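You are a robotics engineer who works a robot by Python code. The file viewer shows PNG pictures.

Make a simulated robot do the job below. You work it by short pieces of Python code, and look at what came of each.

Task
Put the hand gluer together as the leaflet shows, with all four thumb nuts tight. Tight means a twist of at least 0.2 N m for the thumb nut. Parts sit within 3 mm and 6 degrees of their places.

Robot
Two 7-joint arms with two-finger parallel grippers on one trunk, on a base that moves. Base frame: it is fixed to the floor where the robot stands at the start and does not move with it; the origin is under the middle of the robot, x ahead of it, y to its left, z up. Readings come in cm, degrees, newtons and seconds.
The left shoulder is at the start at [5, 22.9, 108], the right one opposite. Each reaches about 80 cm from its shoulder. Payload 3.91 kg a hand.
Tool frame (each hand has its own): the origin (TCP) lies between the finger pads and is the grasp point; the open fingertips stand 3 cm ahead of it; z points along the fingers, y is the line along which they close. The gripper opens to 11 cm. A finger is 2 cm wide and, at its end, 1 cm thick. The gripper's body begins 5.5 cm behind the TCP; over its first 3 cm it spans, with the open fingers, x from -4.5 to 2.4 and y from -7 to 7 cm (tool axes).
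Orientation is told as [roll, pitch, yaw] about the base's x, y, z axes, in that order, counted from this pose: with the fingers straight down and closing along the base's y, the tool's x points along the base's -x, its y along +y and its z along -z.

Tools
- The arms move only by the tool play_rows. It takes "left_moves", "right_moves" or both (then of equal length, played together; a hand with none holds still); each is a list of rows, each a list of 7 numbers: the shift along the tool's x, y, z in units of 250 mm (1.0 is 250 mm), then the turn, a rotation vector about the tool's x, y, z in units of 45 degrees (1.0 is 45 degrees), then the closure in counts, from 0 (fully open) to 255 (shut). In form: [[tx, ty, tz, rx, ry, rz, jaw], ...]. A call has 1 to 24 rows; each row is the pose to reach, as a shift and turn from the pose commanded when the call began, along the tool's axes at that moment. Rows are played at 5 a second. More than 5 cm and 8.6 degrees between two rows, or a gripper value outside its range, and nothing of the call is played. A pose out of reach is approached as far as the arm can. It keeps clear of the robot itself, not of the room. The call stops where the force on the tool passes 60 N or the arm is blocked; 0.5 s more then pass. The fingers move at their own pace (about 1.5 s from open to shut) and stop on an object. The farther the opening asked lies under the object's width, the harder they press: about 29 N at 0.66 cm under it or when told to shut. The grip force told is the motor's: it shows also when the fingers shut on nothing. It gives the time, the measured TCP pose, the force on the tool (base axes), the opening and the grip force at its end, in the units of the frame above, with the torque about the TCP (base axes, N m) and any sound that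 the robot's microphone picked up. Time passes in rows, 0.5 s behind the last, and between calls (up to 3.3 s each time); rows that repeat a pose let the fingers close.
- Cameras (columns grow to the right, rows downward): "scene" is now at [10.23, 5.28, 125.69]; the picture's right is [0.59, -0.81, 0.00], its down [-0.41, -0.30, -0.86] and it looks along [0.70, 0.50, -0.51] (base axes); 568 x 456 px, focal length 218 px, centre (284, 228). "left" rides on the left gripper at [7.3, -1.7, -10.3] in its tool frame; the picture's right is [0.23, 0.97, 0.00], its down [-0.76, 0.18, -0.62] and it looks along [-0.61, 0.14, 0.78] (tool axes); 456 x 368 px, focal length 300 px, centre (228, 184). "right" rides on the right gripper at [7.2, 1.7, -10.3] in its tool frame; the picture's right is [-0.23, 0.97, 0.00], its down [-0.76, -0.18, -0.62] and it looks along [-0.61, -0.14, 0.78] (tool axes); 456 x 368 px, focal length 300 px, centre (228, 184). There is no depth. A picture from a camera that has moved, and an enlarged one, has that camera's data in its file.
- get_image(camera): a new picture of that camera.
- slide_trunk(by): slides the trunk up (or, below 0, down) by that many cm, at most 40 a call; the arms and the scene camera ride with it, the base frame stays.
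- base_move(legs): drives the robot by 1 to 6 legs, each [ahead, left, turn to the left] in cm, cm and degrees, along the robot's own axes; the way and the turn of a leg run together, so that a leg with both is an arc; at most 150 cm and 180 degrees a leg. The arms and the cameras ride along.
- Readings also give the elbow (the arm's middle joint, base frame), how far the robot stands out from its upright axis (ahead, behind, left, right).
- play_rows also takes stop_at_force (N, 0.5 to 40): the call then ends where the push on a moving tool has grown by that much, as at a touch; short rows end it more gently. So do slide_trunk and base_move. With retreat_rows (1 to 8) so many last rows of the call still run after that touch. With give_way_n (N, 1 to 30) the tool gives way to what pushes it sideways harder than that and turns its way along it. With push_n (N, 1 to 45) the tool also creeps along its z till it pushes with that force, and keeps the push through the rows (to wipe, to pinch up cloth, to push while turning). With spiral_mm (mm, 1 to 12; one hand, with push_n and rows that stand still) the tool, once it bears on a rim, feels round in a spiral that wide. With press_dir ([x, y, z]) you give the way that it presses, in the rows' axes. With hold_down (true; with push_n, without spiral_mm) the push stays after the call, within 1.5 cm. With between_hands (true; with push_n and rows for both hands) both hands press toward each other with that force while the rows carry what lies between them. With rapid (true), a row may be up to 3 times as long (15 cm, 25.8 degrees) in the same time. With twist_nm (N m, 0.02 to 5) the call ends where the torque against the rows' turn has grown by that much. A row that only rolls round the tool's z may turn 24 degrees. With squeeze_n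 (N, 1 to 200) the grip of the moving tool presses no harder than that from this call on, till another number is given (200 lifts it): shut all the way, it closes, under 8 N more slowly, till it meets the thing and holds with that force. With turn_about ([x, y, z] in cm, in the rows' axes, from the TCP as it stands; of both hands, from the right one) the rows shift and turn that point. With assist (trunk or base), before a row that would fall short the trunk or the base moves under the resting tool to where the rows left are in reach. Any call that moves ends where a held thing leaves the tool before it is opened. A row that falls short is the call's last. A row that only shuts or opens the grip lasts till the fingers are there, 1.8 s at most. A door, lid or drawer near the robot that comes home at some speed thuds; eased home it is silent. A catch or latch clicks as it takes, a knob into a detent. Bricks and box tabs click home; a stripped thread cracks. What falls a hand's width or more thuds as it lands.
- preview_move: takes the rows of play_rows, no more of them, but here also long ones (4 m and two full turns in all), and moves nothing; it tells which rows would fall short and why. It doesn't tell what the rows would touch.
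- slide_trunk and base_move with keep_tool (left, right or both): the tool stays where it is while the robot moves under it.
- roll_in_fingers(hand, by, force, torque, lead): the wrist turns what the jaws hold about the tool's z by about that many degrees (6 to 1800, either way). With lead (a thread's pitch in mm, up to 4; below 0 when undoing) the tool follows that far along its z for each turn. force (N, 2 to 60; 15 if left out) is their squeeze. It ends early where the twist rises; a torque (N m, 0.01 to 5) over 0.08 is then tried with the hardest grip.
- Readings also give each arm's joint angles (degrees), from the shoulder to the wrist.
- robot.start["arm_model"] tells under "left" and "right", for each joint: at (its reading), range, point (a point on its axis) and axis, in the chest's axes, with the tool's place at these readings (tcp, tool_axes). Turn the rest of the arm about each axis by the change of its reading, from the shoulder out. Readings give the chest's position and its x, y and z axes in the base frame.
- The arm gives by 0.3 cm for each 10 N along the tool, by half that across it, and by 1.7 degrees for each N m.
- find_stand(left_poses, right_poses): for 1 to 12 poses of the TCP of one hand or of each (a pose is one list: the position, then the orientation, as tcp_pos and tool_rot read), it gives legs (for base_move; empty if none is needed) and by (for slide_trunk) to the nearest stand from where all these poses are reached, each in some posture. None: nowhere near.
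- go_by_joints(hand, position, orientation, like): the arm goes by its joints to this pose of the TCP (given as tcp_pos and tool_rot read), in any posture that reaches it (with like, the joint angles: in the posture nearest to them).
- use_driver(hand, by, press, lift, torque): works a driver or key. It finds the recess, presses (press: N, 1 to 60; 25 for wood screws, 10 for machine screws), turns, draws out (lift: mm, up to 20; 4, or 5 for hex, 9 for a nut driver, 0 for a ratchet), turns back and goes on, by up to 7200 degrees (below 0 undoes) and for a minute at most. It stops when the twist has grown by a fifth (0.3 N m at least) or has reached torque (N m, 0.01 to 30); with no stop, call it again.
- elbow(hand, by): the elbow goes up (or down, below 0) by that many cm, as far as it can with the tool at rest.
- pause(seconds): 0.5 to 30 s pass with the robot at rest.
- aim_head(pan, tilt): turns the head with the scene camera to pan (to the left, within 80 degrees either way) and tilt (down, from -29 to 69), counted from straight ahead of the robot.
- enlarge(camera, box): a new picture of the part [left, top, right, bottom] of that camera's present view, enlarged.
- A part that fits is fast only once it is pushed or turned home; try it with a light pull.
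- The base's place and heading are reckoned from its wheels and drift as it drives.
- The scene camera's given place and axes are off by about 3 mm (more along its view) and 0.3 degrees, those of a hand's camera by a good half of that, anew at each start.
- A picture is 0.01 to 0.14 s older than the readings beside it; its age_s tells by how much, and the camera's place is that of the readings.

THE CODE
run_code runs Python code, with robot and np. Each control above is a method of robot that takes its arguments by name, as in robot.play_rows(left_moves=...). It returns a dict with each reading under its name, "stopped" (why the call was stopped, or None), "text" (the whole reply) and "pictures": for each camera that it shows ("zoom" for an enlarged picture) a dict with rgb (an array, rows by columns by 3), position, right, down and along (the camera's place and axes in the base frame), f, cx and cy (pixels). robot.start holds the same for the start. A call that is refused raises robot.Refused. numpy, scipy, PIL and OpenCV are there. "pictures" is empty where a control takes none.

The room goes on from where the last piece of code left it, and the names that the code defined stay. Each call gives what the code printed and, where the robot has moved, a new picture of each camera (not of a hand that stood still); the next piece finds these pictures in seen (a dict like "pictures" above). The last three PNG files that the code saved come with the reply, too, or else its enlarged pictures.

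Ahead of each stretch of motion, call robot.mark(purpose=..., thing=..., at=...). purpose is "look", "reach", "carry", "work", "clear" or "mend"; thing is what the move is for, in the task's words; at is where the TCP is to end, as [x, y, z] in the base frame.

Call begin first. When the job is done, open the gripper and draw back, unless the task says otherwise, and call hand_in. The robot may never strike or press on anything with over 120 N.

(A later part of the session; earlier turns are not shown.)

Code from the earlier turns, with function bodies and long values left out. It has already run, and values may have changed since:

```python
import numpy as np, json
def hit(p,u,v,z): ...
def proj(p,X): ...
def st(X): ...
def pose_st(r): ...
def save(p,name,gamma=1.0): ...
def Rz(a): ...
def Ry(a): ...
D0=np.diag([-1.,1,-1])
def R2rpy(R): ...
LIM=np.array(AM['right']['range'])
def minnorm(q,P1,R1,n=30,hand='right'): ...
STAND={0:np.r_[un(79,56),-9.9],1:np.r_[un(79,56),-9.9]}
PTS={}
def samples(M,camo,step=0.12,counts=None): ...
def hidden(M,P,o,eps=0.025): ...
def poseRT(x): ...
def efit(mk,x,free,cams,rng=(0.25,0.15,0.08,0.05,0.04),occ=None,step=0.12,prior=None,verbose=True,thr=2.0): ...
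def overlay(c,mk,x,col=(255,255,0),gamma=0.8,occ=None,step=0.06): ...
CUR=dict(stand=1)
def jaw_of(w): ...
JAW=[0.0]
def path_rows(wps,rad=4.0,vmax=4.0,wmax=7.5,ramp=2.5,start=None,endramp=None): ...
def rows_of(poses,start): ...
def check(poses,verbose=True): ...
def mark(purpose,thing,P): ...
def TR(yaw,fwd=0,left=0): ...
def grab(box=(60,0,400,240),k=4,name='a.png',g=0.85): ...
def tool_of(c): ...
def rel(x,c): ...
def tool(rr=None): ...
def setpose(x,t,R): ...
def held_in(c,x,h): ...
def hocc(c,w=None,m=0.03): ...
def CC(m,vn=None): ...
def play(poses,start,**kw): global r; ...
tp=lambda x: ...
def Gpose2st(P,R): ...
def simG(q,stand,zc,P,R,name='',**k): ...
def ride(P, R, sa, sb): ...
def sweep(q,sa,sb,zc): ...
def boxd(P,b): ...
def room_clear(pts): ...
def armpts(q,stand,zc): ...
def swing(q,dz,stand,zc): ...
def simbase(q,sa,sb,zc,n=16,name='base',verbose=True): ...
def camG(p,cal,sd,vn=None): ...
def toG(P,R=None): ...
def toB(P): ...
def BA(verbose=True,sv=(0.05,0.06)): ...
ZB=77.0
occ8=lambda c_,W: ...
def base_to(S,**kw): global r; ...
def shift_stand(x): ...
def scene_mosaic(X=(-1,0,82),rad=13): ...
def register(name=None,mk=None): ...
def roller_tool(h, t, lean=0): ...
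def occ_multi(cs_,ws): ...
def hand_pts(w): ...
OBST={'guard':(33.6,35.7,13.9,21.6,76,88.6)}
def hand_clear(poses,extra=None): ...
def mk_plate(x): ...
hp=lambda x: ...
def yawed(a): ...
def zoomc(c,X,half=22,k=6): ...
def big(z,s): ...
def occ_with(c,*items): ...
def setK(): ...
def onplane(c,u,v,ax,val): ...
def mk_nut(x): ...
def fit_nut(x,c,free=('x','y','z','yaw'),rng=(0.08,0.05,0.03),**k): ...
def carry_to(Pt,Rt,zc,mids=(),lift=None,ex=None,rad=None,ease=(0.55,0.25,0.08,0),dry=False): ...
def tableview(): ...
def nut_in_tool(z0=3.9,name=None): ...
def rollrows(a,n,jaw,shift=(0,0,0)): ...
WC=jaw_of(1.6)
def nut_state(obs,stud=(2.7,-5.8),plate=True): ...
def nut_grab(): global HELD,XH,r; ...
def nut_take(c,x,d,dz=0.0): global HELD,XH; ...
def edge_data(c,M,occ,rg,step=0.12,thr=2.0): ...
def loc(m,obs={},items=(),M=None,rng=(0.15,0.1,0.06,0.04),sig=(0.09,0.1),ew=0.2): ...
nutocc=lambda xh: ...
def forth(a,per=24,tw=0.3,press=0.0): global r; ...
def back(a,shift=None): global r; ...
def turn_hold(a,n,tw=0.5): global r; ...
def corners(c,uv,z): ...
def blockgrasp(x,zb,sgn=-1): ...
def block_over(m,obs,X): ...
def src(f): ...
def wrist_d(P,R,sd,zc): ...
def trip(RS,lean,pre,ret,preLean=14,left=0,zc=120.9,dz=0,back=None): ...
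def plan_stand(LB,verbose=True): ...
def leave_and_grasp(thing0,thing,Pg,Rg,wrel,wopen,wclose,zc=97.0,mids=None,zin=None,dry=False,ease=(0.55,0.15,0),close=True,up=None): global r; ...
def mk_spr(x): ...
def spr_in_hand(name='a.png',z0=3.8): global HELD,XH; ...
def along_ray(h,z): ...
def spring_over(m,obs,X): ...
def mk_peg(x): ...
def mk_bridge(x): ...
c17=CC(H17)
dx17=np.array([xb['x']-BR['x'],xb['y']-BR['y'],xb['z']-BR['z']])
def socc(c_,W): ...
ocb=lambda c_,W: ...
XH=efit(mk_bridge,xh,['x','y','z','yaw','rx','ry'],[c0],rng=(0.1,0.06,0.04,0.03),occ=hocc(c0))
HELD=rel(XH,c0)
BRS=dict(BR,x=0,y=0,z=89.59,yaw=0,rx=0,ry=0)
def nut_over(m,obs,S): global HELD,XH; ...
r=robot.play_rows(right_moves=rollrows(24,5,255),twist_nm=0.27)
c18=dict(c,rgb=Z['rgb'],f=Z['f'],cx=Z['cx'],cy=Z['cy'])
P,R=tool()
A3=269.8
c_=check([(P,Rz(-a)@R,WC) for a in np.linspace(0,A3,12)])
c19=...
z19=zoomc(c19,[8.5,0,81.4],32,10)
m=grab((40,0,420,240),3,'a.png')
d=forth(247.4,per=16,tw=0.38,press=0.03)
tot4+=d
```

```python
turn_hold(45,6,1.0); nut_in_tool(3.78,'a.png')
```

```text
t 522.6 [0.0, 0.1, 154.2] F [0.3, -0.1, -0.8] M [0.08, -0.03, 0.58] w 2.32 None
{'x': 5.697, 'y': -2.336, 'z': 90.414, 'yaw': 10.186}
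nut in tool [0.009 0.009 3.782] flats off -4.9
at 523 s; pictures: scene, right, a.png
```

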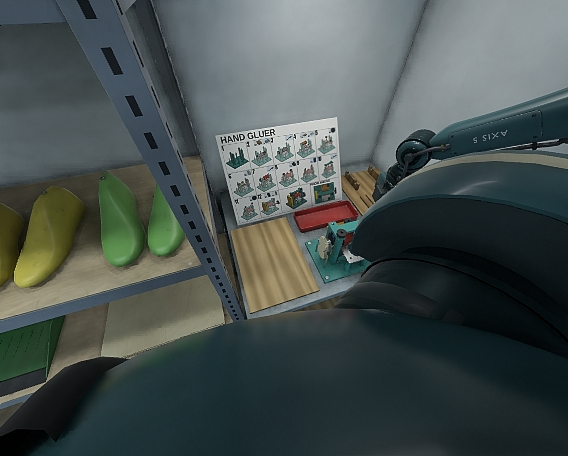

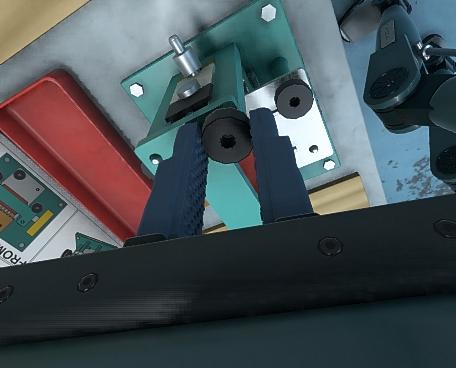

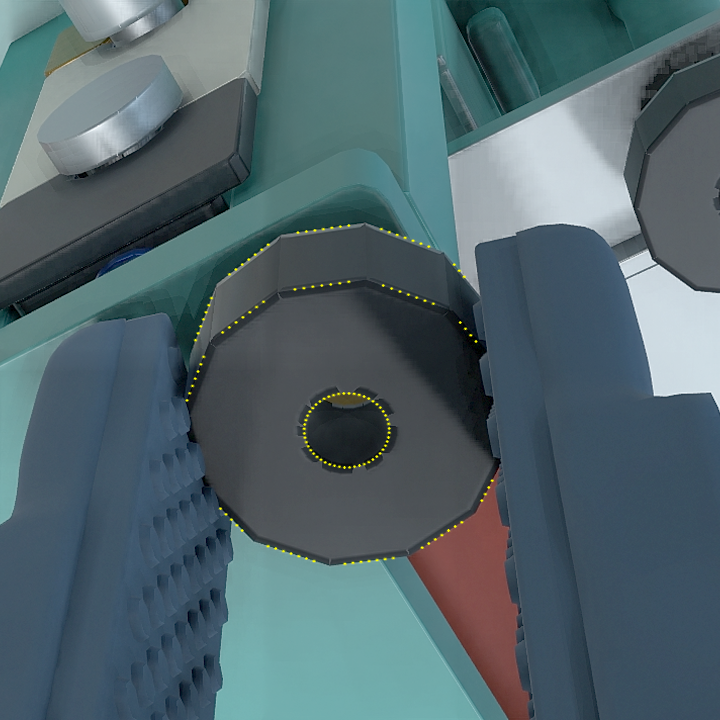

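```python
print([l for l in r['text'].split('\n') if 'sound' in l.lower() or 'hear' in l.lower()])
def mk_wheel(x):
    n=16; a=(np.arange(n+1)+0.5)*2*np.pi/n; R,h,H=x['R'],x['h'],x['H']; E=[]
    for z in (0,h):
        for i in range(n):
            p=np.array([R*np.cos(a[i]),R*np.sin(a[i]),z]); q=np.array([R*np.cos(a[i+1]),R*np.sin(a[i+1]),z]); E.append([p+(q-p)*0.08,p+(q-p)*0.92])
    E+=[[(x['ri']*np.cos(t),x['ri']*np.sin(t),H) for t in np.linspace(0,2*np.pi,25)]]
    return dict(edges=E,cyl=[((0,0,0),2,x['rh'],h,H)],occc=[((0,0,0),2,R*0.972,0.01,h-0.01)])
print(src(hidden)); print(src(samples))
WH=dict(R=2.62,h=1.4,H=1.8,rh=0.95,ri=0.43,x=31.17,y=0.13,z=ZB,yaw=0,rx=0,ry=0)
c17b=dict(c17); c17b['position']=c17['position']-dx17
for y0 in (0,7,14):
    w_=efit(mk_wheel,dict(WH,yaw=y0),['x','y','yaw','R'],[c18],rng=(0.25,0.15,0.1,0.05),step=0.08)
    w_=efit(mk_wheel,w_,['x','y','yaw','R','h','H','rh','ri'],[c18],rng=(0.08,0.05,0.03),step=0.08)
save(overlay(c18,mk_wheel,w_,gamma=0.6),'a.png',1); save(z19,'b.png',0.7)
```

```text
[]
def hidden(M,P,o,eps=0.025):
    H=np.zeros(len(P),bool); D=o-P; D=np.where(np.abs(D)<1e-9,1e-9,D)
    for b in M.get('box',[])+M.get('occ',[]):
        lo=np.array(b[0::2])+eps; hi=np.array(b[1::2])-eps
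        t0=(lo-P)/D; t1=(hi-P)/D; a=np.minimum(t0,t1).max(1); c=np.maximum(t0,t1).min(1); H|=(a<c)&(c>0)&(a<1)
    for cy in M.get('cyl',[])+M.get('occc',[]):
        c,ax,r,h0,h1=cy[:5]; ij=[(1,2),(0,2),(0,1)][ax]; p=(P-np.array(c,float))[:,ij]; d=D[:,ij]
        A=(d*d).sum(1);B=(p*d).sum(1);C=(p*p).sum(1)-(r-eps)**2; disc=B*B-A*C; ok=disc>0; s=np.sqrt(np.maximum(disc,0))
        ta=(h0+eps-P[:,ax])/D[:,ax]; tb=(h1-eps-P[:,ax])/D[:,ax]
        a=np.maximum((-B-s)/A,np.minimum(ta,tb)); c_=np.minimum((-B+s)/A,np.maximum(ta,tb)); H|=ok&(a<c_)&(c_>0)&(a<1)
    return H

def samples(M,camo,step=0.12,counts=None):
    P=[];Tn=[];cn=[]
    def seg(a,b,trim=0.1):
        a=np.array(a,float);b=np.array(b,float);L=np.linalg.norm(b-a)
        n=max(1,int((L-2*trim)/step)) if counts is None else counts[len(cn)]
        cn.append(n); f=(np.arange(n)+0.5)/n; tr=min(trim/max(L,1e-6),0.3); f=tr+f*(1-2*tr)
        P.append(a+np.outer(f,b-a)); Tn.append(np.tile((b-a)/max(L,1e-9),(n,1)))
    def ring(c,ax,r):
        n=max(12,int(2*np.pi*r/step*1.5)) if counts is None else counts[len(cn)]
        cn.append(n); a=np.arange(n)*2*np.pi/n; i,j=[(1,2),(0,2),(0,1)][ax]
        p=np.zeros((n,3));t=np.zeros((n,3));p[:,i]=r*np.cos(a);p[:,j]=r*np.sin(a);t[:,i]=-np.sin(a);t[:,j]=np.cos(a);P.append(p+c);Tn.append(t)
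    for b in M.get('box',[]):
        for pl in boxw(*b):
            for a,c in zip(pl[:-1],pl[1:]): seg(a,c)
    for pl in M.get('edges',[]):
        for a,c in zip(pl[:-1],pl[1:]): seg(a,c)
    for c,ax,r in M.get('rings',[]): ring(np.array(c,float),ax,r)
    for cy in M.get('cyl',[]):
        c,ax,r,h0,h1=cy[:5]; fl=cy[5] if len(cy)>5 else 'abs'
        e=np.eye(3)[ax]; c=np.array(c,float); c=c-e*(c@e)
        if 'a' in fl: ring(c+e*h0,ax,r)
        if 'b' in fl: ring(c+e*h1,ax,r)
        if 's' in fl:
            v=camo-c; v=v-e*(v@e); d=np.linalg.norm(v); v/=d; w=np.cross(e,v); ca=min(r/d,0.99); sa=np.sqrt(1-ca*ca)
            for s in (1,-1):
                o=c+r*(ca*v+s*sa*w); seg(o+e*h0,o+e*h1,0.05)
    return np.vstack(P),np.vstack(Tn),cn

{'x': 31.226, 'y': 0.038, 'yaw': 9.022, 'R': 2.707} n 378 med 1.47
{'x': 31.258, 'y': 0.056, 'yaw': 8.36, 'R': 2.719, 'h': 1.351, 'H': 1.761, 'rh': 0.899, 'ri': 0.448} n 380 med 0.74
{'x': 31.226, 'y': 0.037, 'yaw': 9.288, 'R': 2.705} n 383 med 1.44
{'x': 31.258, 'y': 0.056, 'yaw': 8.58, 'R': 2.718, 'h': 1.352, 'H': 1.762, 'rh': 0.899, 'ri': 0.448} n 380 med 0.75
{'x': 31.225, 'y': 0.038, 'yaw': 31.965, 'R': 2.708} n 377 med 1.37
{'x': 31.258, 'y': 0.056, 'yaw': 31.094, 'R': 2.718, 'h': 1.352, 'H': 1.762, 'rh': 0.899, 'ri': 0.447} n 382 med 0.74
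at 523 s; pictures: a.png, b.png
```

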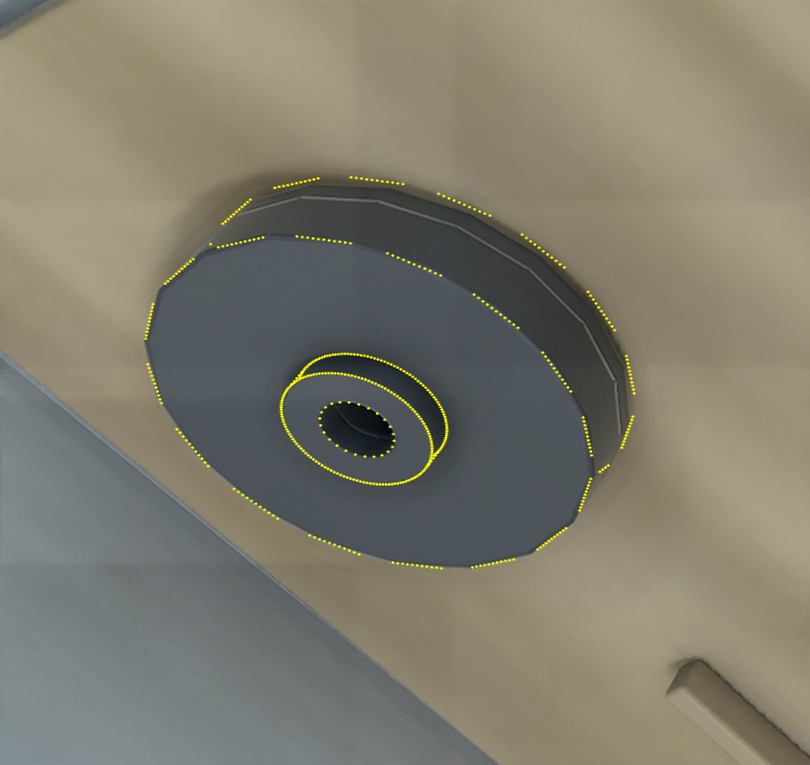

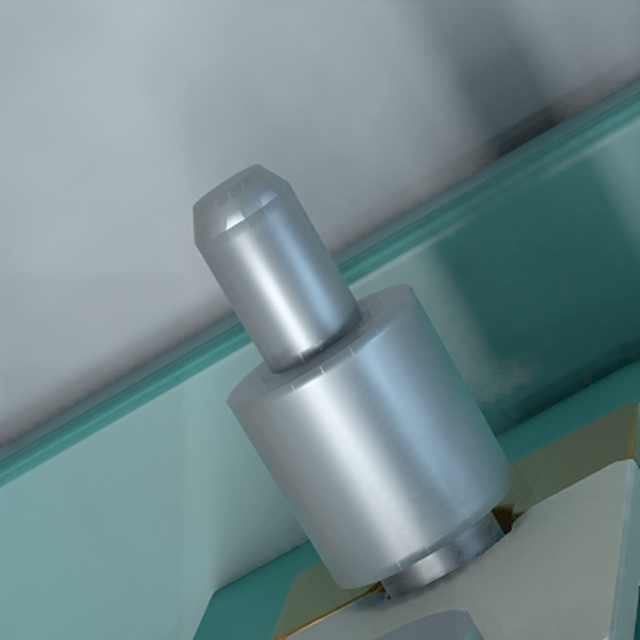

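```python
def mk_wheel(x):
    n=16; a=(np.arange(n+1)+0.5)*2*np.pi/n; R,h,H=x['R'],x['h'],x['H']; E=[]
    for z in (x['h0'],h):
        for i in range(n):
            p=np.array([R*np.cos(a[i]),R*np.sin(a[i]),z]); q=np.array([R*np.cos(a[i+1]),R*np.sin(a[i+1]),z]); E.append([p+(q-p)*0.08,p+(q-p)*0.92])
    E+=[[(x['ri']*np.cos(t),x['ri']*np.sin(t),H) for t in np.linspace(0,2*np.pi,25)]]
    return dict(edges=E,cyl=[((0,0,0),2,x['rh'],h,H),((0,0,0),2,x['R0'],0,x['h0'],'a')],occc=[((0,0,0),2,R*0.975,x['h0']-0.03,h)])
WH=dict(w_,h0=0.37,R0=2.62,yaw=w_['yaw']-22.5)
WH=efit(mk_wheel,WH,['x','y','yaw','R','h','H','rh','ri','h0','R0'],[c18],rng=(0.08,0.05,0.03),step=0.08)
w2=efit(mk_wheel,WH,['x','y','yaw','h','H','h0','R0'],[c17b],rng=(0.2,0.1,0.05,0.03),step=0.08)
save(overlay(c17b,mk_wheel,w2,gamma=0.6),'a.png',1)
def mk_stub(x): return dict(cyl=[((0,0,0),0,0.8,x['c2'],x['e1']),((0,0,0),0,x['rt'],x['e1'],x['e2'],'bs')],rings=[((x['e3'],0,0),0,x['rtip'])])
SB_=dict(c2=6.9,e1=8.3,e2=9.55,e3=9.85,rt=0.4,rtip=0.28,x=0,y=0,z=81.4,yaw=0,rx=0,ry=0)
m=grab((0,0,456,250),3,None); c0=CC(m); print({n:proj(c0,PTS[n]).round(0) for n in ('fBR','boltFR','boltBR','nT','tL','boltFL')}); save(m,'c.png')
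SB_=efit(mk_stub,SB_,['y','c2','e1','e2','e3','rt','rtip'],[z19],rng=(0.15,0.1,0.05,0.03),step=0.04)
save(overlay(z19,mk_stub,SB_,step=0.04),'b.png',1)
```

```text
{'x': 31.161, 'y': 0.027, 'yaw': 8.601, 'R': 2.712, 'h': 1.443, 'H': 1.853, 'rh': 0.896, 'ri': 0.447, 'h0': 0.538, 'R0': 2.584} n 516 med 0.77
{'x': 31.287, 'y': 0.041, 'yaw': 5.336, 'h': 1.368, 'H': 1.78, 'h0': 0.481, 'R0': 2.669} n 519 med 0.83
{'fBR': array([461., 480.]), 'boltFR': array([803.,  34.]), 'boltBR': array([407., 267.]), 'nT': array([881., 302.]), 'tL': array([943., 449.]), 'boltFL': array([986., 492.])}
{'y': 0.119, 'c2': 6.935, 'e1': 8.438, 'e2': 9.629, 'e3': 9.85, 'rt': 0.393, 'rtip': 0.28} n 385 med 0.50
at 523 s; pictures: a.png, c.png, b.png
```

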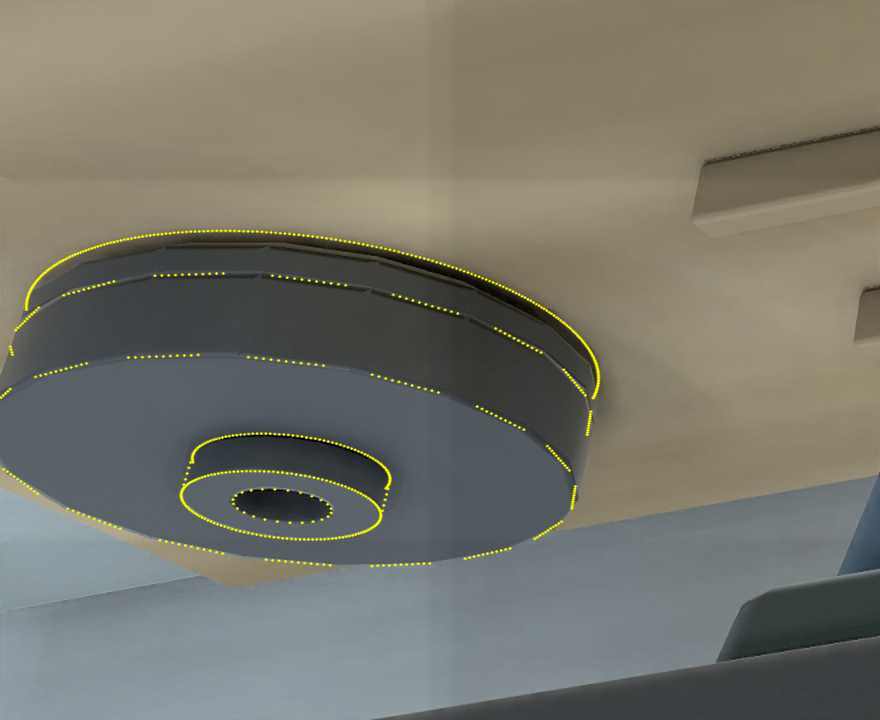

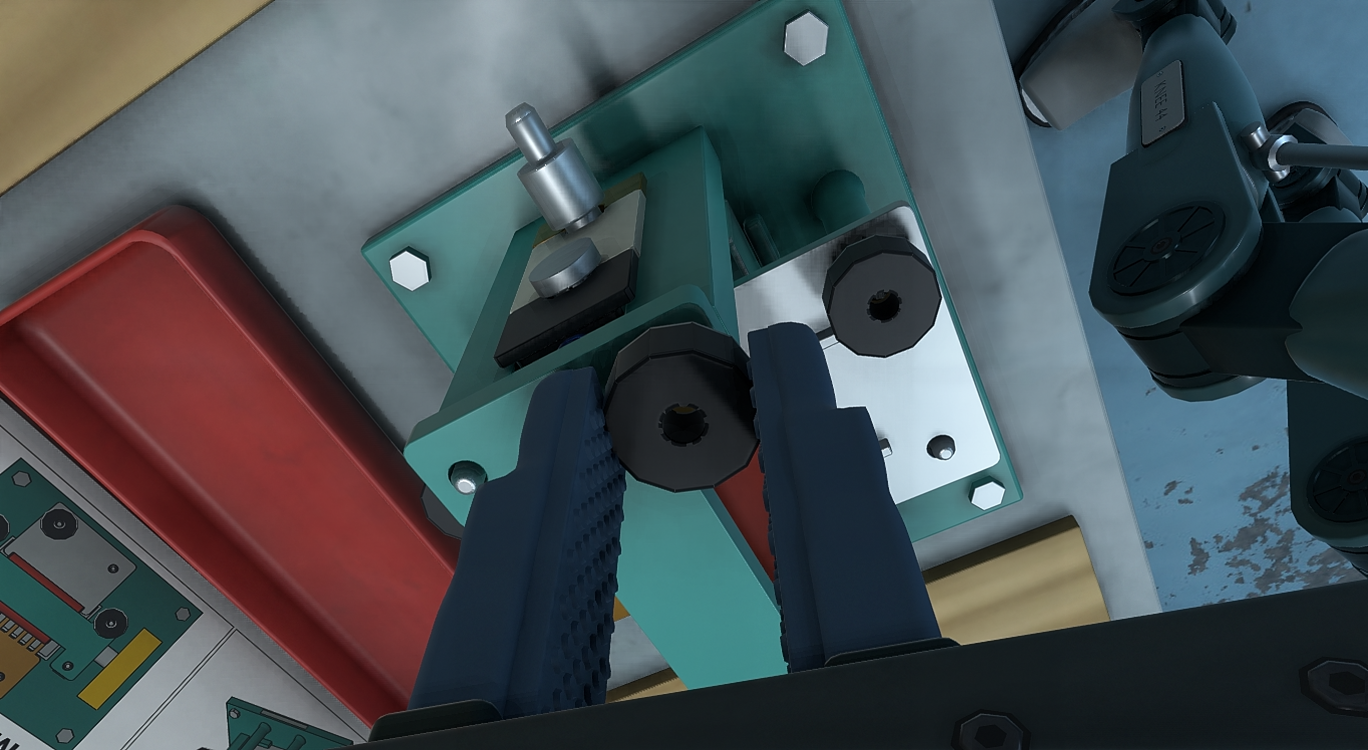

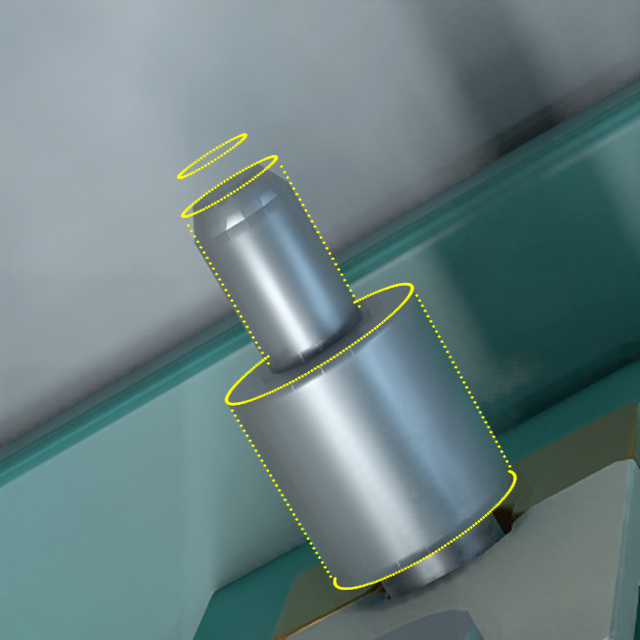

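```python
def mk_wheel(x):
    n=18; a=(np.arange(n+1)+0.5)*2*np.pi/n; R,h,H=x['R'],x['h'],x['H']; E=[]
    for z in (x['h0'],h):
        for i in range(n):
            p=np.array([R*np.cos(a[i]),R*np.sin(a[i]),z]); q=np.array([R*np.cos(a[i+1]),R*np.sin(a[i+1]),z]); E.append([p+(q-p)*0.05,p+(q-p)*0.95])
    E+=[[(x['ri']*np.cos(t),x['ri']*np.sin(t),H) for t in np.linspace(0,2*np.pi,25)]]
    return dict(edges=E,cyl=[((0,0,0),2,x['rh'],h,H)],occc=[((0,0,0),2,R*0.98,0.02,h)])
for y0 in (0,7,14):
    w_=efit(mk_wheel,dict(WH,yaw=y0,x=31.26,y=0.05,h=1.37,H=1.78,h0=0.46),['x','y','yaw','R','h','H','rh','ri','h0'],[c18],rng=(0.1,0.08,0.05,0.03),step=0.08)
WH=w_; save(overlay(c18,mk_wheel,WH,gamma=0.6),'a.png',1)
w2=efit(mk_wheel,WH,['x','y','z','yaw','h','H'],[c17b],rng=(0.2,0.1,0.05,0.03),step=0.08)
cN=dict(c18,f=300.3*4,cx=(228-40)*4,cy=184*4)
print('board corner',hit(cN,368,226,ZB).round(1),hit(cN,0,440,ZB).round(1),'rail ends',[hit(cN,u,v,77.65).round(1) for u,v in ((415,700),(212,790),(147,817))])
OBST['nutR']=(4.5,7.1,-3.6,-1.0,90,92.2); OBST['door']=(25.0,40,-26,-20.9,0,200); OBST['bench']=(-36,38,-9.5,43,0,77.0); OBST['nutT']=(1.4,4.0,-7.1,-4.5,83,85)
def wheel_pick(th,cen): 
    Rg=Rz(th)@TR(180,0,45); return np.array(cen)-Rg@[-0.62,0,2.6],Rg
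def seq(th1,th2,S,lean=20):
    cen=np.array([WH['x'],WH['y'],77.7]); Pg,Rg=wheel_pick(th1,cen); hc=Rg.T@(cen-Pg)
    P0,R0_=tool(); out=[]
    p1,_=path_rows([(P0+[0,0,3.5],R0_),([18,-1.5,96],Rz(th1)@TR(180,0,22)),(Pg-5*Rg[:,2]+[0,0,1],Rg),(Pg,Rg)],rad=[2,6,2,1]); print('pick'); check(p1); hand_clear([(p[0],p[1],jaw_of(6.6)) for p in p1[4:]])
    cs=np.array([S[0],S[1],ZB+2.7]); p2=[]
    for f in np.linspace(0,1,25):
        R_=Rz(th1+(th2-th1)*f)@Ry(-45)@Rz(180+180*f)@D0; p2.append((cen+(cs-cen)*f+[0,0,3.5-1.5*f]-R_@hc,R_,jaw_of(5.3)))
    p2.append((cs-R_@hc,R_,jaw_of(5.3))); print('roll'); check(p1+p2); hand_clear(p2)
    p3=[]
    for f in np.linspace(0,1,10):
        R_=Rz(th2)@TR(0,0,45-(45+lean)*f); p3.append((cs-R_@(hc*(1-f)+f*np.array([0,0,2.2])),R_,jaw_of(7.4)))
    print('pivot'); check(p1+p2+p3); hand_clear(p3)
    p4=[]
    for f in np.linspace(0,1,10):
        R_=Rz(th2*(1-f))@TR(0,0,-lean); p4.append((cs*(1-f)+f*np.array([9.5,0.1,81.4])-R_@[0,0,2.2],R_,jaw_of(5.3)))
    print('insert'); check(p1+p2+p3+p4); hand_clear(p4)
seq(20,45,(22,-1))
```

```text
{'x': 31.241, 'y': 0.051, 'yaw': -1.385, 'R': 2.704, 'h': 1.359, 'H': 1.778, 'rh': 0.897, 'ri': 0.448, 'h0': 0.453} n 407 med 0.52
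{'x': 31.241, 'y': 0.052, 'yaw': -1.324, 'R': 2.706, 'h': 1.359, 'H': 1.778, 'rh': 0.898, 'ri': 0.448, 'h0': 0.454} n 413 med 0.50
{'x': 31.241, 'y': 0.051, 'yaw': 18.606, 'R': 2.704, 'h': 1.359, 'H': 1.778, 'rh': 0.897, 'ri': 0.447, 'h0': 0.453} n 409 med 0.54
{'x': 31.309, 'y': 0.008, 'z': 77.018, 'yaw': 19.065, 'h': 1.321, 'H': 1.746} n 394 med 0.86
board corner [14.  -5.5 77. ] [25.9 -5.7 77. ] rail ends [array([21.1,  5.8, 77.6]), array([29. ,  5.7, 77.6]), array([31.7,  5.7, 77.6])]
pick
plan: rows 13 clear 3.1 margin 7 reach 47.5 q [  35.   94. -106.   86. -157.   41.  150.] elbow [ 94.  39. 121.]
hand clear {'wall': 3.9, 'leaflet': 25.2, 'guard': 9.6, 'frameL': 15.4, 'frameR': 5.0, 'studT': 11.5, 'gears': 19.6, 'redroller': 9.4, 'bridge': 4.8, 'nutL': 14.3, 'rack': 40.0, 'nutR': 4.0, 'door': 11.7, 'bench': 0.1, 'nutT': 10.2}
roll
plan: rows 39 clear 2.8 margin -26 reach 47.5 q [   5.   99.  -86.  107. -190.   50.  -15.] elbow [ 93.  40. 124.]
hand clear {'wall': 4.2, 'leaflet': 23.6, 'guard': 10.2, 'frameL': 11.8, 'frameR': 0.6, 'studT': 3.6, 'gears': 14.9, 'redroller': 3.6, 'bridge': 1.3, 'nutL': 11.5, 'rack': 43.2, 'nutR': 1.1, 'door': 10.3, 'bench': 1.3, 'nutT': 2.3}
pivot
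plan: rows 49 clear 2.8 margin -26 reach 56.2 q [ -85.  115.  -26.   54. -157.  -62.  -17.] elbow [ 87.  50. 121.]
hand clear {'wall': 5.4, 'leaflet': 25.0, 'guard': 10.7, 'frameL': 13.1, 'frameR': 3.9, 'studT': 5.8, 'gears': 16.8, 'redroller': 7.1, 'bridge': 4.3, 'nutL': 12.2, 'rack': 43.3, 'nutR': 4.3, 'door': 10.3, 'bench': 1.3, 'nutT': 4.5}
insert
plan: rows 59 clear 2.8 margin -26 reach 56.2 q [ -59.  125.  -41.   90. -134.  -42.    6.] elbow [ 83.  52. 129.]
hand clear {'wall': 5.4, 'leaflet': 18.2, 'guard': 10.7, 'frameL': 11.2, 'frameR': 1.9, 'studT': 5.5, 'gears': 15.3, 'redroller': 5.3, 'bridge': 3.0, 'nutL': 10.3, 'rack': 41.1, 'nutR': 2.6, 'door': 15.7, 'bench': 1.6, 'nutT': 4.8}
at 523 s; pictures: a.png
```

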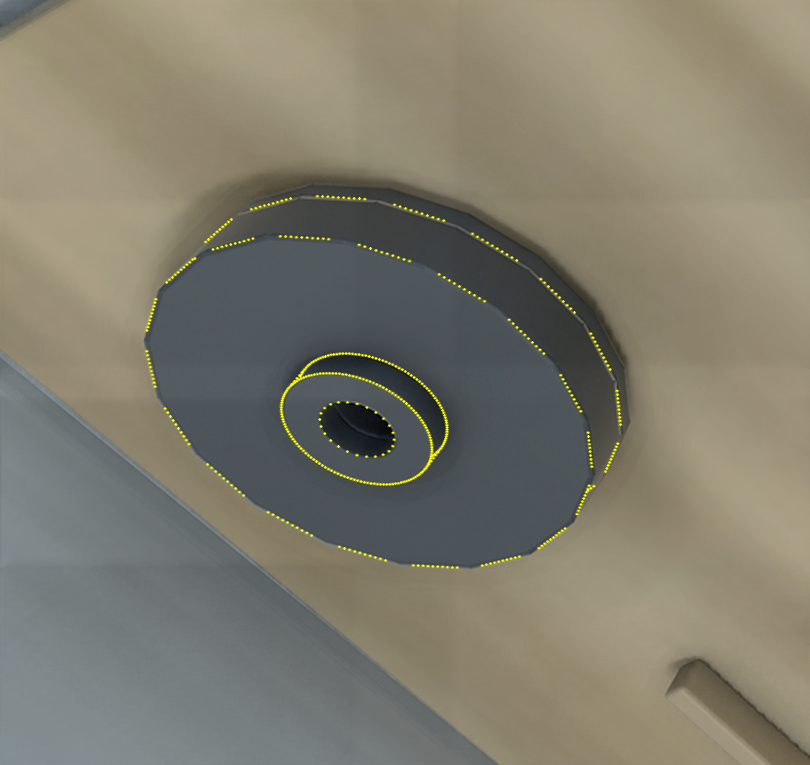

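```python
print(LIM)
import io,contextlib
def quiet(f,*a,**k):
    with contextlib.redirect_stdout(io.StringIO()): return f(*a,**k)
def track(poses,q=None):
    q=np.array(r['right_joint angles']) if q is None else q; Rc=np.array(r['chest axes']).T; o=np.array(r['chest position']); sd=pose_st(r); sd[:2]=st(o)[:2]; Q=Rz(STAND[CUR['stand']][2]); cm=99;mg=99;dm=0;gl=99;j6=99
    for P,R,J in poses:
        Pc=Rc.T@(toB(P)-o); Rcc=Rc.T@Q@R; dm=max(dm,np.linalg.norm(Pc-19*Rcc[:,2]-[5,-22.9,0]))
        if dm>60.8: return q,dict(reach=dm)
        q=minnorm(q,Pc,Rcc,2)[-1]; pts,E=armpts(q,sd,o[2]); cm=min(cm,room_clear(pts)); mg=min(mg,np.minimum(q-LIM[:,0],LIM[:,1]-q).min()); j6=min(j6,abs(q[5]))
    return q,dict(clear=round(cm,1),margin=round(mg),reach=round(dm),j6=round(j6))
def seq(th1,th2,S,lean=20,a=45):
    cen=np.array([WH['x'],WH['y'],77.7]); Rg=Rz(th1)@TR(180,0,a); hc=np.array([-0.62,0,2.6]); Pg=cen-Rg@hc
    P0,R0_=tool(); print('==',th1,th2,S,lean,a); q=None
    p1,_=path_rows([(P0+[0,0,3.5],R0_),([18,0,96],Rz(th1)@TR(180,0,22)),(Pg-4*Rg[:,2]+[0,0,1.5],Rg),(Pg,Rg)],rad=[2,6,2,1]); p1=[(p[0],p[1],jaw_of(6.6)) for p in p1]
    cs=np.array([S[0],S[1],ZB+2.7]); p2=[]
    for f in np.linspace(0,1,16):
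        R_=Rz(th1+(th2-th1)*f)@Ry(-(a+(90-2*a)*f))@Rz(180+180*f)@D0; p2.append((cen+(cs-cen)*f+[0,0,3.5-1.5*f]-R_@hc,R_,jaw_of(5.3)))
    p2.append((cs-R_@hc,R_,jaw_of(5.3))); p3=[];p4=[]
    for f in np.linspace(0,1,8):
        R_=Rz(th2)@TR(0,0,90-a-(90-a+lean)*f); p3.append((cs-R_@(hc*(1-f)+f*np.array([0,0,2.2])),R_,jaw_of(7.4)))
    for f in np.linspace(0,1,8):
        R_=Rz(th2*(1-f))@TR(0,0,-lean); p4.append((cs*(1-f)+f*np.array([9.5,0.1,81.4])-R_@[0,0,2.2],R_,jaw_of(5.3)))
    for n,p in (('pick',p1),('roll',p2),('pivot',p3),('insert',p4)):
        q,d=track(p,q); h=quiet(hand_clear,p[4:] if n=='pick' else p); h.pop('bench'); k=min(h,key=h.get); print(n,q.round(0),d,k,h[k])
seq(-1,-30,(23.5,0)); seq(-1,-45,(23,0)); seq(-21,-41,(23.5,0.5),17)
```

```text
[[ -66.  170.]
 [ -23.  147.]
 [-147.  147.]
 [   2.  144.]
 [-164.  164.]
 [-115.  115.]
 [-172.  172.]]
== -1 -30 (23.5, 0) 20 45
pick [  22.   90.  -85.   79. -133.   52.  142.] {'clear': np.float64(2.3), 'margin': 21, 'reach': 50, 'j6': 52} nutR 3.7
roll [  29.   82.  -76.   77. -116.   80.  -30.] {'clear': np.float64(-0.7), 'margin': 32, 'reach': 50, 'j6': 54} frameR 1.9
pivot [  42.   97. -112.   62.   -6.   46. -123.] {'clear': np.float64(-0.7), 'margin': 35, 'reach': 54, 'j6': 37} frameR 1.9
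insert [  37.  103.  -92.   90.  -42.   41. -112.] {'clear': np.float64(3.0), 'margin': 35, 'reach': 54, 'j6': 41} frameR 1.9
== -1 -45 (23, 0) 20 45
pick [  22.   90.  -85.   79. -133.   52.  142.] {'clear': np.float64(2.3), 'margin': 21, 'reach': 50, 'j6': 52} nutR 3.7
roll [  33.   78.  -75.   65. -108.   86.  -29.] {'clear': np.float64(1.7), 'margin': 27, 'reach': 54, 'j6': 54} frameR 3.8
pivot [  46.  101. -114.   70.   -6.   37. -110.] {'clear': np.float64(1.7), 'margin': 29, 'reach': 54, 'j6': 34} wall 4.4
insert [  40.  103.  -94.   90.  -43.   41. -112.] {'clear': np.float64(3.5), 'margin': 33, 'reach': 52, 'j6': 37} frameR 1.9
== -21 -41 (23.5, 0.5) 17 45
pick [  20.   84.  -75.   66. -118.   64.  138.] {'clear': np.float64(3.6), 'margin': 21, 'reach': 53, 'j6': 53} wall 3.9
roll [  30.   78.  -72.   66. -111.   85.  -31.] {'clear': np.float64(1.5), 'margin': 28, 'reach': 53, 'j6': 66} wall 4.1
pivot [  37.   99. -106.   68.  -10.   39. -109.] {'clear': np.float64(1.5), 'margin': 30, 'reach': 53, 'j6': 36} wall 4.3
insert [  32.  103.  -87.   93.  -47.   38. -107.] {'clear': np.float64(4.0), 'margin': 41, 'reach': 53, 'j6': 37} frameR 1.9
at 523 s; pictures: none, as the robot has not moved
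```

```python
seq(-16,-48,(24,0.5),18)
TH1=-16; cen=np.array([WH['x'],WH['y'],77.7]); Rg=Rz(TH1)@TR(180,0,45); Pg=cen-Rg@[-0.62,0,2.6]; Ph=Pg+[0,0,2.2]
p_=leave_and_grasp('thumb nut on the right front stud','handwheel',Ph,Rg,3.5,6.8,0,zc=96.8,mids=[([18,-0.5,95.5],Rz(TH1)@TR(180,0,20))],zin=86.5,close=False,dry=True,ease=(0.45,0.1,0))
print(np.array([np.r_[p[0],R2rpy(p[1])] for p in p_]).round(1))
```

```text
== -16 -48 (24, 0.5) 18 45
pick [  20.   86.  -77.   70. -121.   61.  139.] {'clear': np.float64(3.0), 'margin': 21, 'reach': 52, 'j6': 53} wall 4.2
roll [  32.   76.  -72.   58. -108.   87.  -31.] {'clear': np.float64(2.9), 'margin': 26, 'reach': 55, 'j6': 63} wall 4.4
pivot [  37.  100. -108.   68.   -5.   37. -107.] {'clear': np.float64(2.9), 'margin': 28, 'reach': 55, 'j6': 34} wall 4.0
insert [  32.  103.  -87.   92.  -45.   39. -109.] {'clear': np.float64(3.9), 'margin': 39, 'reach': 53, 'j6': 36} frameR 1.9
plan: rows 15 clear 4.1 margin 21 reach 51.1 q [  22.   89.  -78.   74. -120.   62.  138.] elbow [ 93.  41. 119.]
first sideways at [ 5.7 -2.3 95. ] [ 6.3 -2.2 97. ]
hand clear {'wall': 4.2, 'leaflet': 23.9, 'guard': 8.3, 'frameL': 10.3, 'frameR': 2.9, 'studT': 10.0, 'gears': 14.5, 'redroller': 6.9, 'bridge': 3.6, 'nutL': 9.4, 'rack': 37.4, 'nutR': 1.8, 'door': 15.2, 'bench': 2.3, 'nutT': 9.0}
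[[ 5.700e+00 -2.300e+00  9.500e+01 -2.000e-01  1.000e-01  1.651e+02]
 [ 6.300e+00 -2.200e+00  9.700e+01 -2.000e-01  1.000e-01  1.651e+02]
 [ 9.700e+00 -1.700e+00  9.690e+01 -1.000e-01  6.600e+00  1.647e+02]
 [ 1.340e+01 -1.200e+00  9.630e+01 -0.000e+00  1.260e+01  1.644e+02]
 [ 1.700e+01 -7.000e-01  9.530e+01 -0.000e+00  1.870e+01  1.641e+02]
 [ 2.040e+01 -3.000e-01  9.360e+01  0.000e+00  2.510e+01  1.640e+02]
 [ 2.350e+01 -1.000e-01  9.140e+01  0.000e+00  3.150e+01  1.640e+02]
 [ 2.650e+01  2.000e-01  8.910e+01  0.000e+00  3.800e+01  1.640e+02]
 [ 2.880e+01  4.000e-01  8.690e+01  0.000e+00  4.500e+01  1.640e+02]
 [ 2.990e+01  4.000e-01  8.430e+01  0.000e+00  4.500e+01  1.640e+02]
 [ 2.990e+01  4.000e-01  8.340e+01  0.000e+00  4.500e+01  1.640e+02]
 [ 2.990e+01  4.000e-01  8.260e+01  0.000e+00  4.500e+01  1.640e+02]
 [ 2.990e+01  4.000e-01  8.230e+01  0.000e+00  4.500e+01  1.640e+02]
 [ 2.990e+01  4.000e-01  8.220e+01  0.000e+00  4.500e+01  1.640e+02]]
at 523 s; pictures: none, as the robot has not moved
```

```python
leave_and_grasp('thumb nut on the right front stud','handwheel',Ph,Rg,3.5,6.8,0,zc=96.8,mids=[([18,-0.5,95.5],Rz(TH1)@TR(180,0,20))],zin=86.5,close=False,ease=(0.45,0.1,0))
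m=grab((120,60,350,240),4,None); c=CC(m)
xw=efit(mk_wheel,WH,['x','y'],[c],rng=(0.4,0.25,0.15),occ=hocc(c))
xw=efit(mk_wheel,xw,['x','y','z','yaw'],[c],rng=(0.1,0.06,0.04),occ=hocc(c),step=0.08)
save(overlay(c,mk_wheel,xw,occ=hocc(c),gamma=0.6,step=0.1),'a.png',1)
```

```text
plan: rows 15 clear 4.1 margin 21 reach 51.1 q [  22.   89.  -78.   74. -120.   62.  138.] elbow [ 93.  41. 119.]
first sideways at [ 5.7 -2.3 95. ] [ 6.3 -2.2 97. ]
hand clear {'wall': 4.2, 'leaflet': 23.9, 'guard': 8.3, 'frameL': 10.3, 'frameR': 2.9, 'studT': 10.0, 'gears': 14.5, 'redroller': 6.9, 'bridge': 3.6, 'nutL': 9.4, 'rack': 37.4, 'nutR': 1.8, 'door': 15.2, 'bench': 2.3, 'nutT': 9.0}
t 523.2 G [ 5.78 -2.38 94.12] rpy [-1.000e-01  2.000e-01  1.643e+02] F [0.6, -1.0, -0.6] M [0.01, 0.01, 0.0] w 3.52 gf 0.0 | stop: None
   q [40.5, 118.7, -76.2, 122.2, -86.7, 52.4, 134.0] elbow [ 93.9  31.3 131.2] chest z 121.2
 ! right joints allow a turn about the tool's z of: [40.0, -300.0]
t 526.2 G [3.011e+01 3.000e-02 8.196e+01] rpy [  0.2  45.2 163.1] F [0.1, 0.5, 1.3] M [0.0, -0.02, -0.02] w 6.86 gf 0.1 | stop: None
   q [20.8, 89.2, -76.8, 73.7, -119.4, 62.3, 138.7] elbow [ 93.   41.2 119.1] chest z 121.19
 ! right joints allow a turn about the tool's z of: [30.0, -310.0]
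{'x': 31.158, 'y': 0.156} n 233 med 0.51
{'x': 31.179, 'y': 0.161, 'z': 76.9, 'yaw': 18.838} n 348 med 0.38
at 526 s; pictures: scene, right, a.png
```

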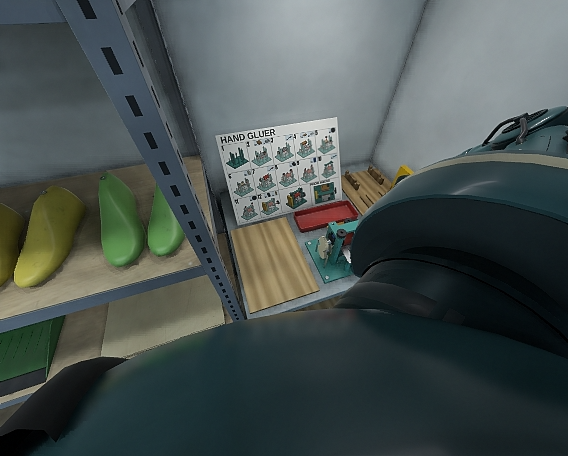

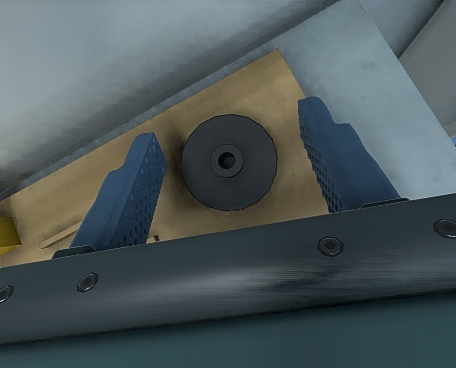

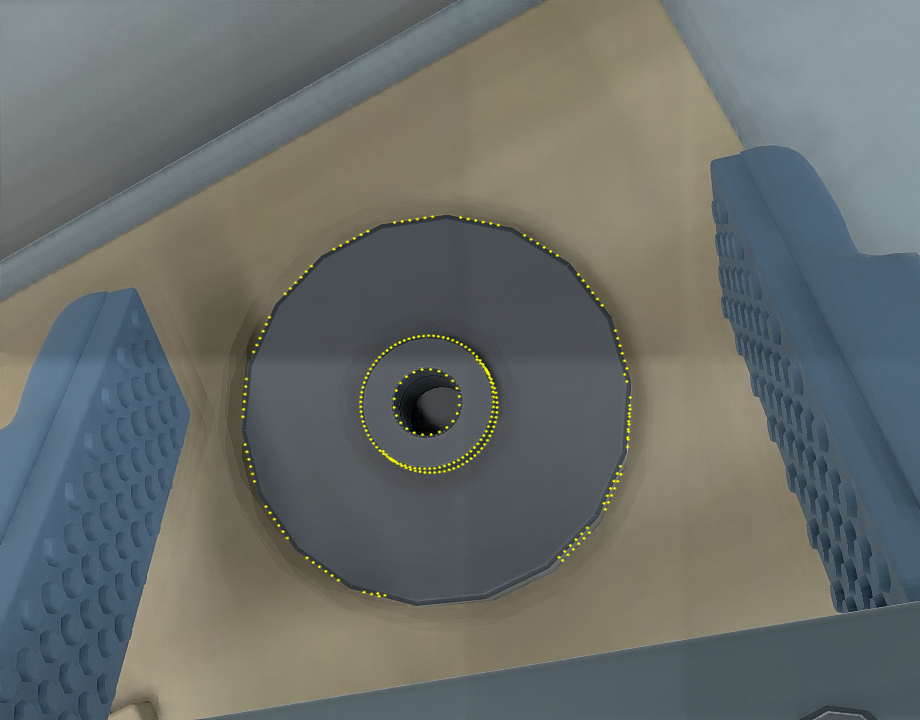

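```python
P,R=tool_of(c); cen=np.array([xw['x'],xw['y'],xw['z']+0.76]); Rg=Rz(R2rpy(R)[2]-180)@TR(180,0,45); Pg=cen-Rg@[-0.62,0,2.6]; D=P[2]-Pg[2]; print(Pg-P,'lowest corner',(Pg+Rg@[-1,0,3])[2]-xw['z'])
poses=[(np.r_[Pg[:2],P[2]-D*f],Rg,jaw_of(w)) for f,w in ((0.12,6.8),(0.37,6.8),(0.68,6.8),(0.92,6.8),(1,6.1))]+[(Pg,Rg,jaw_of(4.3))]
play(poses,(P,R))
m=grab((120,60,350,240),4,None); c=CC(m)
XH=efit(mk_wheel,xw,['x','y','z','yaw'],[c],rng=(0.25,0.15,0.08,0.05),occ=hocc(c),step=0.08); HELD=rel(XH,c); print(HELD[0].round(3),HELD[1].round(3))
save(overlay(c,mk_wheel,XH,occ=hocc(c),gamma=0.6,step=0.1),'a.png',1)
```

```text
[-0.2707025   0.53963348 -2.02281162] lowest corner 0.208456710674497
t 527.9 G [29.81  0.59 80.  ] rpy [  0.2  45.1 163.4] F [-0.8, -0.3, 1.0] M [0.02, 0.03, -0.01] w 5.25 gf 27.0 | stop: None
   q [20.6, 85.5, -76.6, 69.8, -120.2, 61.7, 138.3] elbow [ 92.5  41.3 117.1] chest z 121.19
 ! right joints allow a turn about the tool's z of: [30.0, -310.0]
{'x': 31.133, 'y': 0.193, 'z': 76.933, 'yaw': 18.593} n 374 med 0.48
[-1.195 -0.004  3.141] [[ 0.577 -0.407  0.708]
 [-0.577 -0.816  0.002]
 [ 0.577 -0.41  -0.706]]
at 528 s; pictures: scene, right, a.png
```

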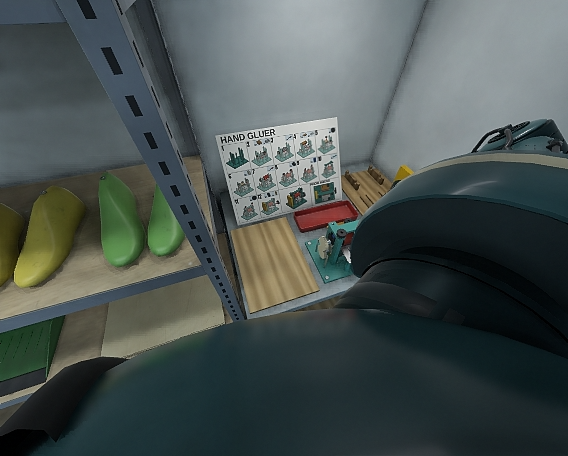

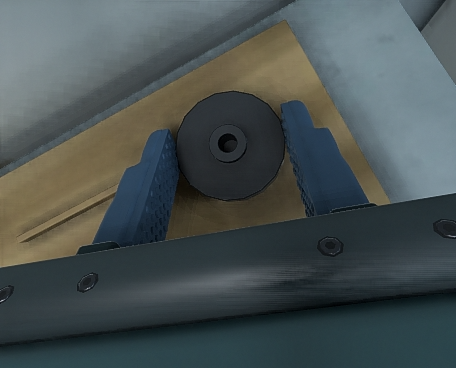

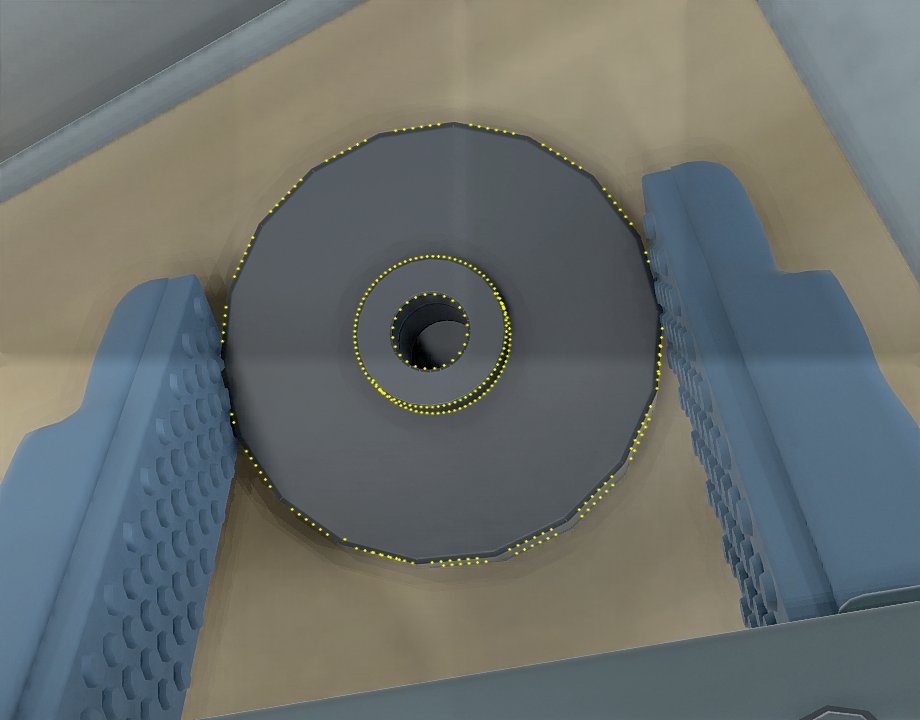

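```python
TH2=-48; P0,R0_=tool_of(c); hc=HELD[0]+HELD[1]@[0,0,0.72]; cen=P0+R0_@hc; th1=R2rpy(R0_)[2]-180
cs=np.array([24,0.5,ZB+2.7]); W=[]
for f,cz_,g in ((0,cen[2]+2.2,0.0),(0.25,82.2,0.22),(0.5,82.6,0.5),(0.75,82.2,0.8),(1,81.3,1.0)):
    R_=Rz(th1+(TH2-th1)*g)@Ry(-45)@Rz(180+180*f)@D0; p_=cen+(cs-cen)*g; p_[2]=cz_; W.append((p_-R_@hc,R_))
Rs=R_; Ps=cs+[0,0,0.5]-Rs@hc
poses,start=path_rows(W+[(Ps,Rs)],rad=1.0,wmax=8.2,start=(P0,R0_),ramp=2,endramp=2); poses+=[poses[-1]][:0]
exw=[HELD[0]+HELD[1]@[2.72*np.cos(a),2.72*np.sin(a),z] for a in np.linspace(0,2*np.pi,18) for z in (0,1.36)]
print(track(poses)); hand_clear(poses[1:],exw)
print([round(min((p[0]+p[1]@e)[2] for e in exw)-77,1) for p in poses]); print(Rs@HELD[1][:,2])
r1=robot.preview_move(right_moves=rows_of(poses[:24],start)); print(r1['text'][:600])
```

```text
(array([  31.81533013,   76.38146476,  -71.48581881,   59.37570985,
       -107.76388185,   87.7331556 ,  -31.29497648]), {'clear': np.float64(3.2), 'margin': 26, 'reach': 55, 'j6': 62})
hand clear {'wall': 4.4, 'leaflet': 11.4, 'guard': 8.0, 'frameL': 15.4, 'frameR': 6.0, 'studT': 13.7, 'gears': 19.2, 'redroller': 9.2, 'bridge': 5.9, 'nutL': 16.8, 'rack': 45.1, 'nutR': 6.5, 'door': 16.7, 'bench': 0.5, 'nutT': 12.4}
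[np.float64(0.9), np.float64(2.2), np.float64(2.4), np.float64(2.5), np.float64(2.7), np.float64(2.9), np.float64(3.0), np.float64(3.0), np.float64(2.9), np.float64(2.9), np.float64(2.8), np.float64(2.8), np.float64(2.7), np.float64(2.6), np.float64(2.5), np.float64(2.4), np.float64(2.3), np.float64(2.2), np.float64(2.0), np.float64(1.9), np.float64(1.7), np.float64(1.5), np.float64(0.5)]
[-0.66768764  0.74444024 -0.00139009]
every row is in reach
at 528 s; pictures: scene
```

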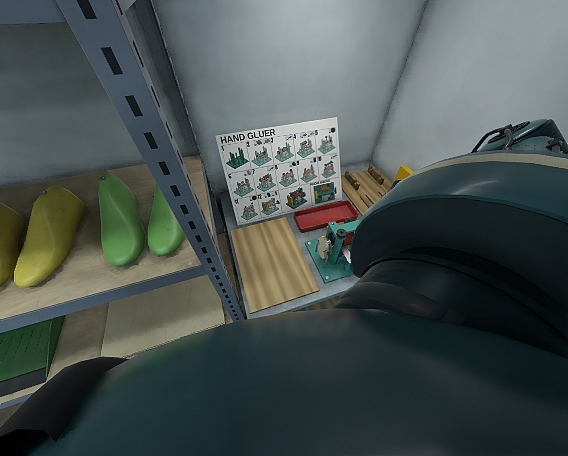

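```python
poses=poses[:-1]+[(Ps+[0,0,d],Rs,JAW[0]) for d in (0.45,0.12,0)]
mark('carry','handwheel',Ps-[0,0,0.5])
play(poses,start)
m=grab((100,20,360,230),4,None); c=CC(m); xh=held_in(c,XH,HELD); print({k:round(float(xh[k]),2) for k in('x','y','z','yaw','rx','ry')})
print(src(poseRT)); print(src(setpose))
save(overlay(c,mk_wheel,xh,occ=hocc(c),gamma=0.6,step=0.1),'a.png',1)
```

```text
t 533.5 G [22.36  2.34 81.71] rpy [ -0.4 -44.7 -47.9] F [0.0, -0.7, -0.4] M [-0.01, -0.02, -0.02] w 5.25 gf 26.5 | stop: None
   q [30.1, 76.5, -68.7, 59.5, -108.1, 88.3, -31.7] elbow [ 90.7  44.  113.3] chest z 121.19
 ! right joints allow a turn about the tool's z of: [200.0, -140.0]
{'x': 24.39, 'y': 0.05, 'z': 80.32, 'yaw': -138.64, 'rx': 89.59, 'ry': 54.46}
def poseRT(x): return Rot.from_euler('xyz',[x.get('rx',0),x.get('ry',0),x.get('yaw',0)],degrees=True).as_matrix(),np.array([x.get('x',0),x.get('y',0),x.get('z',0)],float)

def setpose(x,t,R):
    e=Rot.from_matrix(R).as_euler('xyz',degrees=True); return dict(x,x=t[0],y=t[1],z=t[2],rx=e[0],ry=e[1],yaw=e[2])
at 534 s; pictures: scene, right, a.png
```

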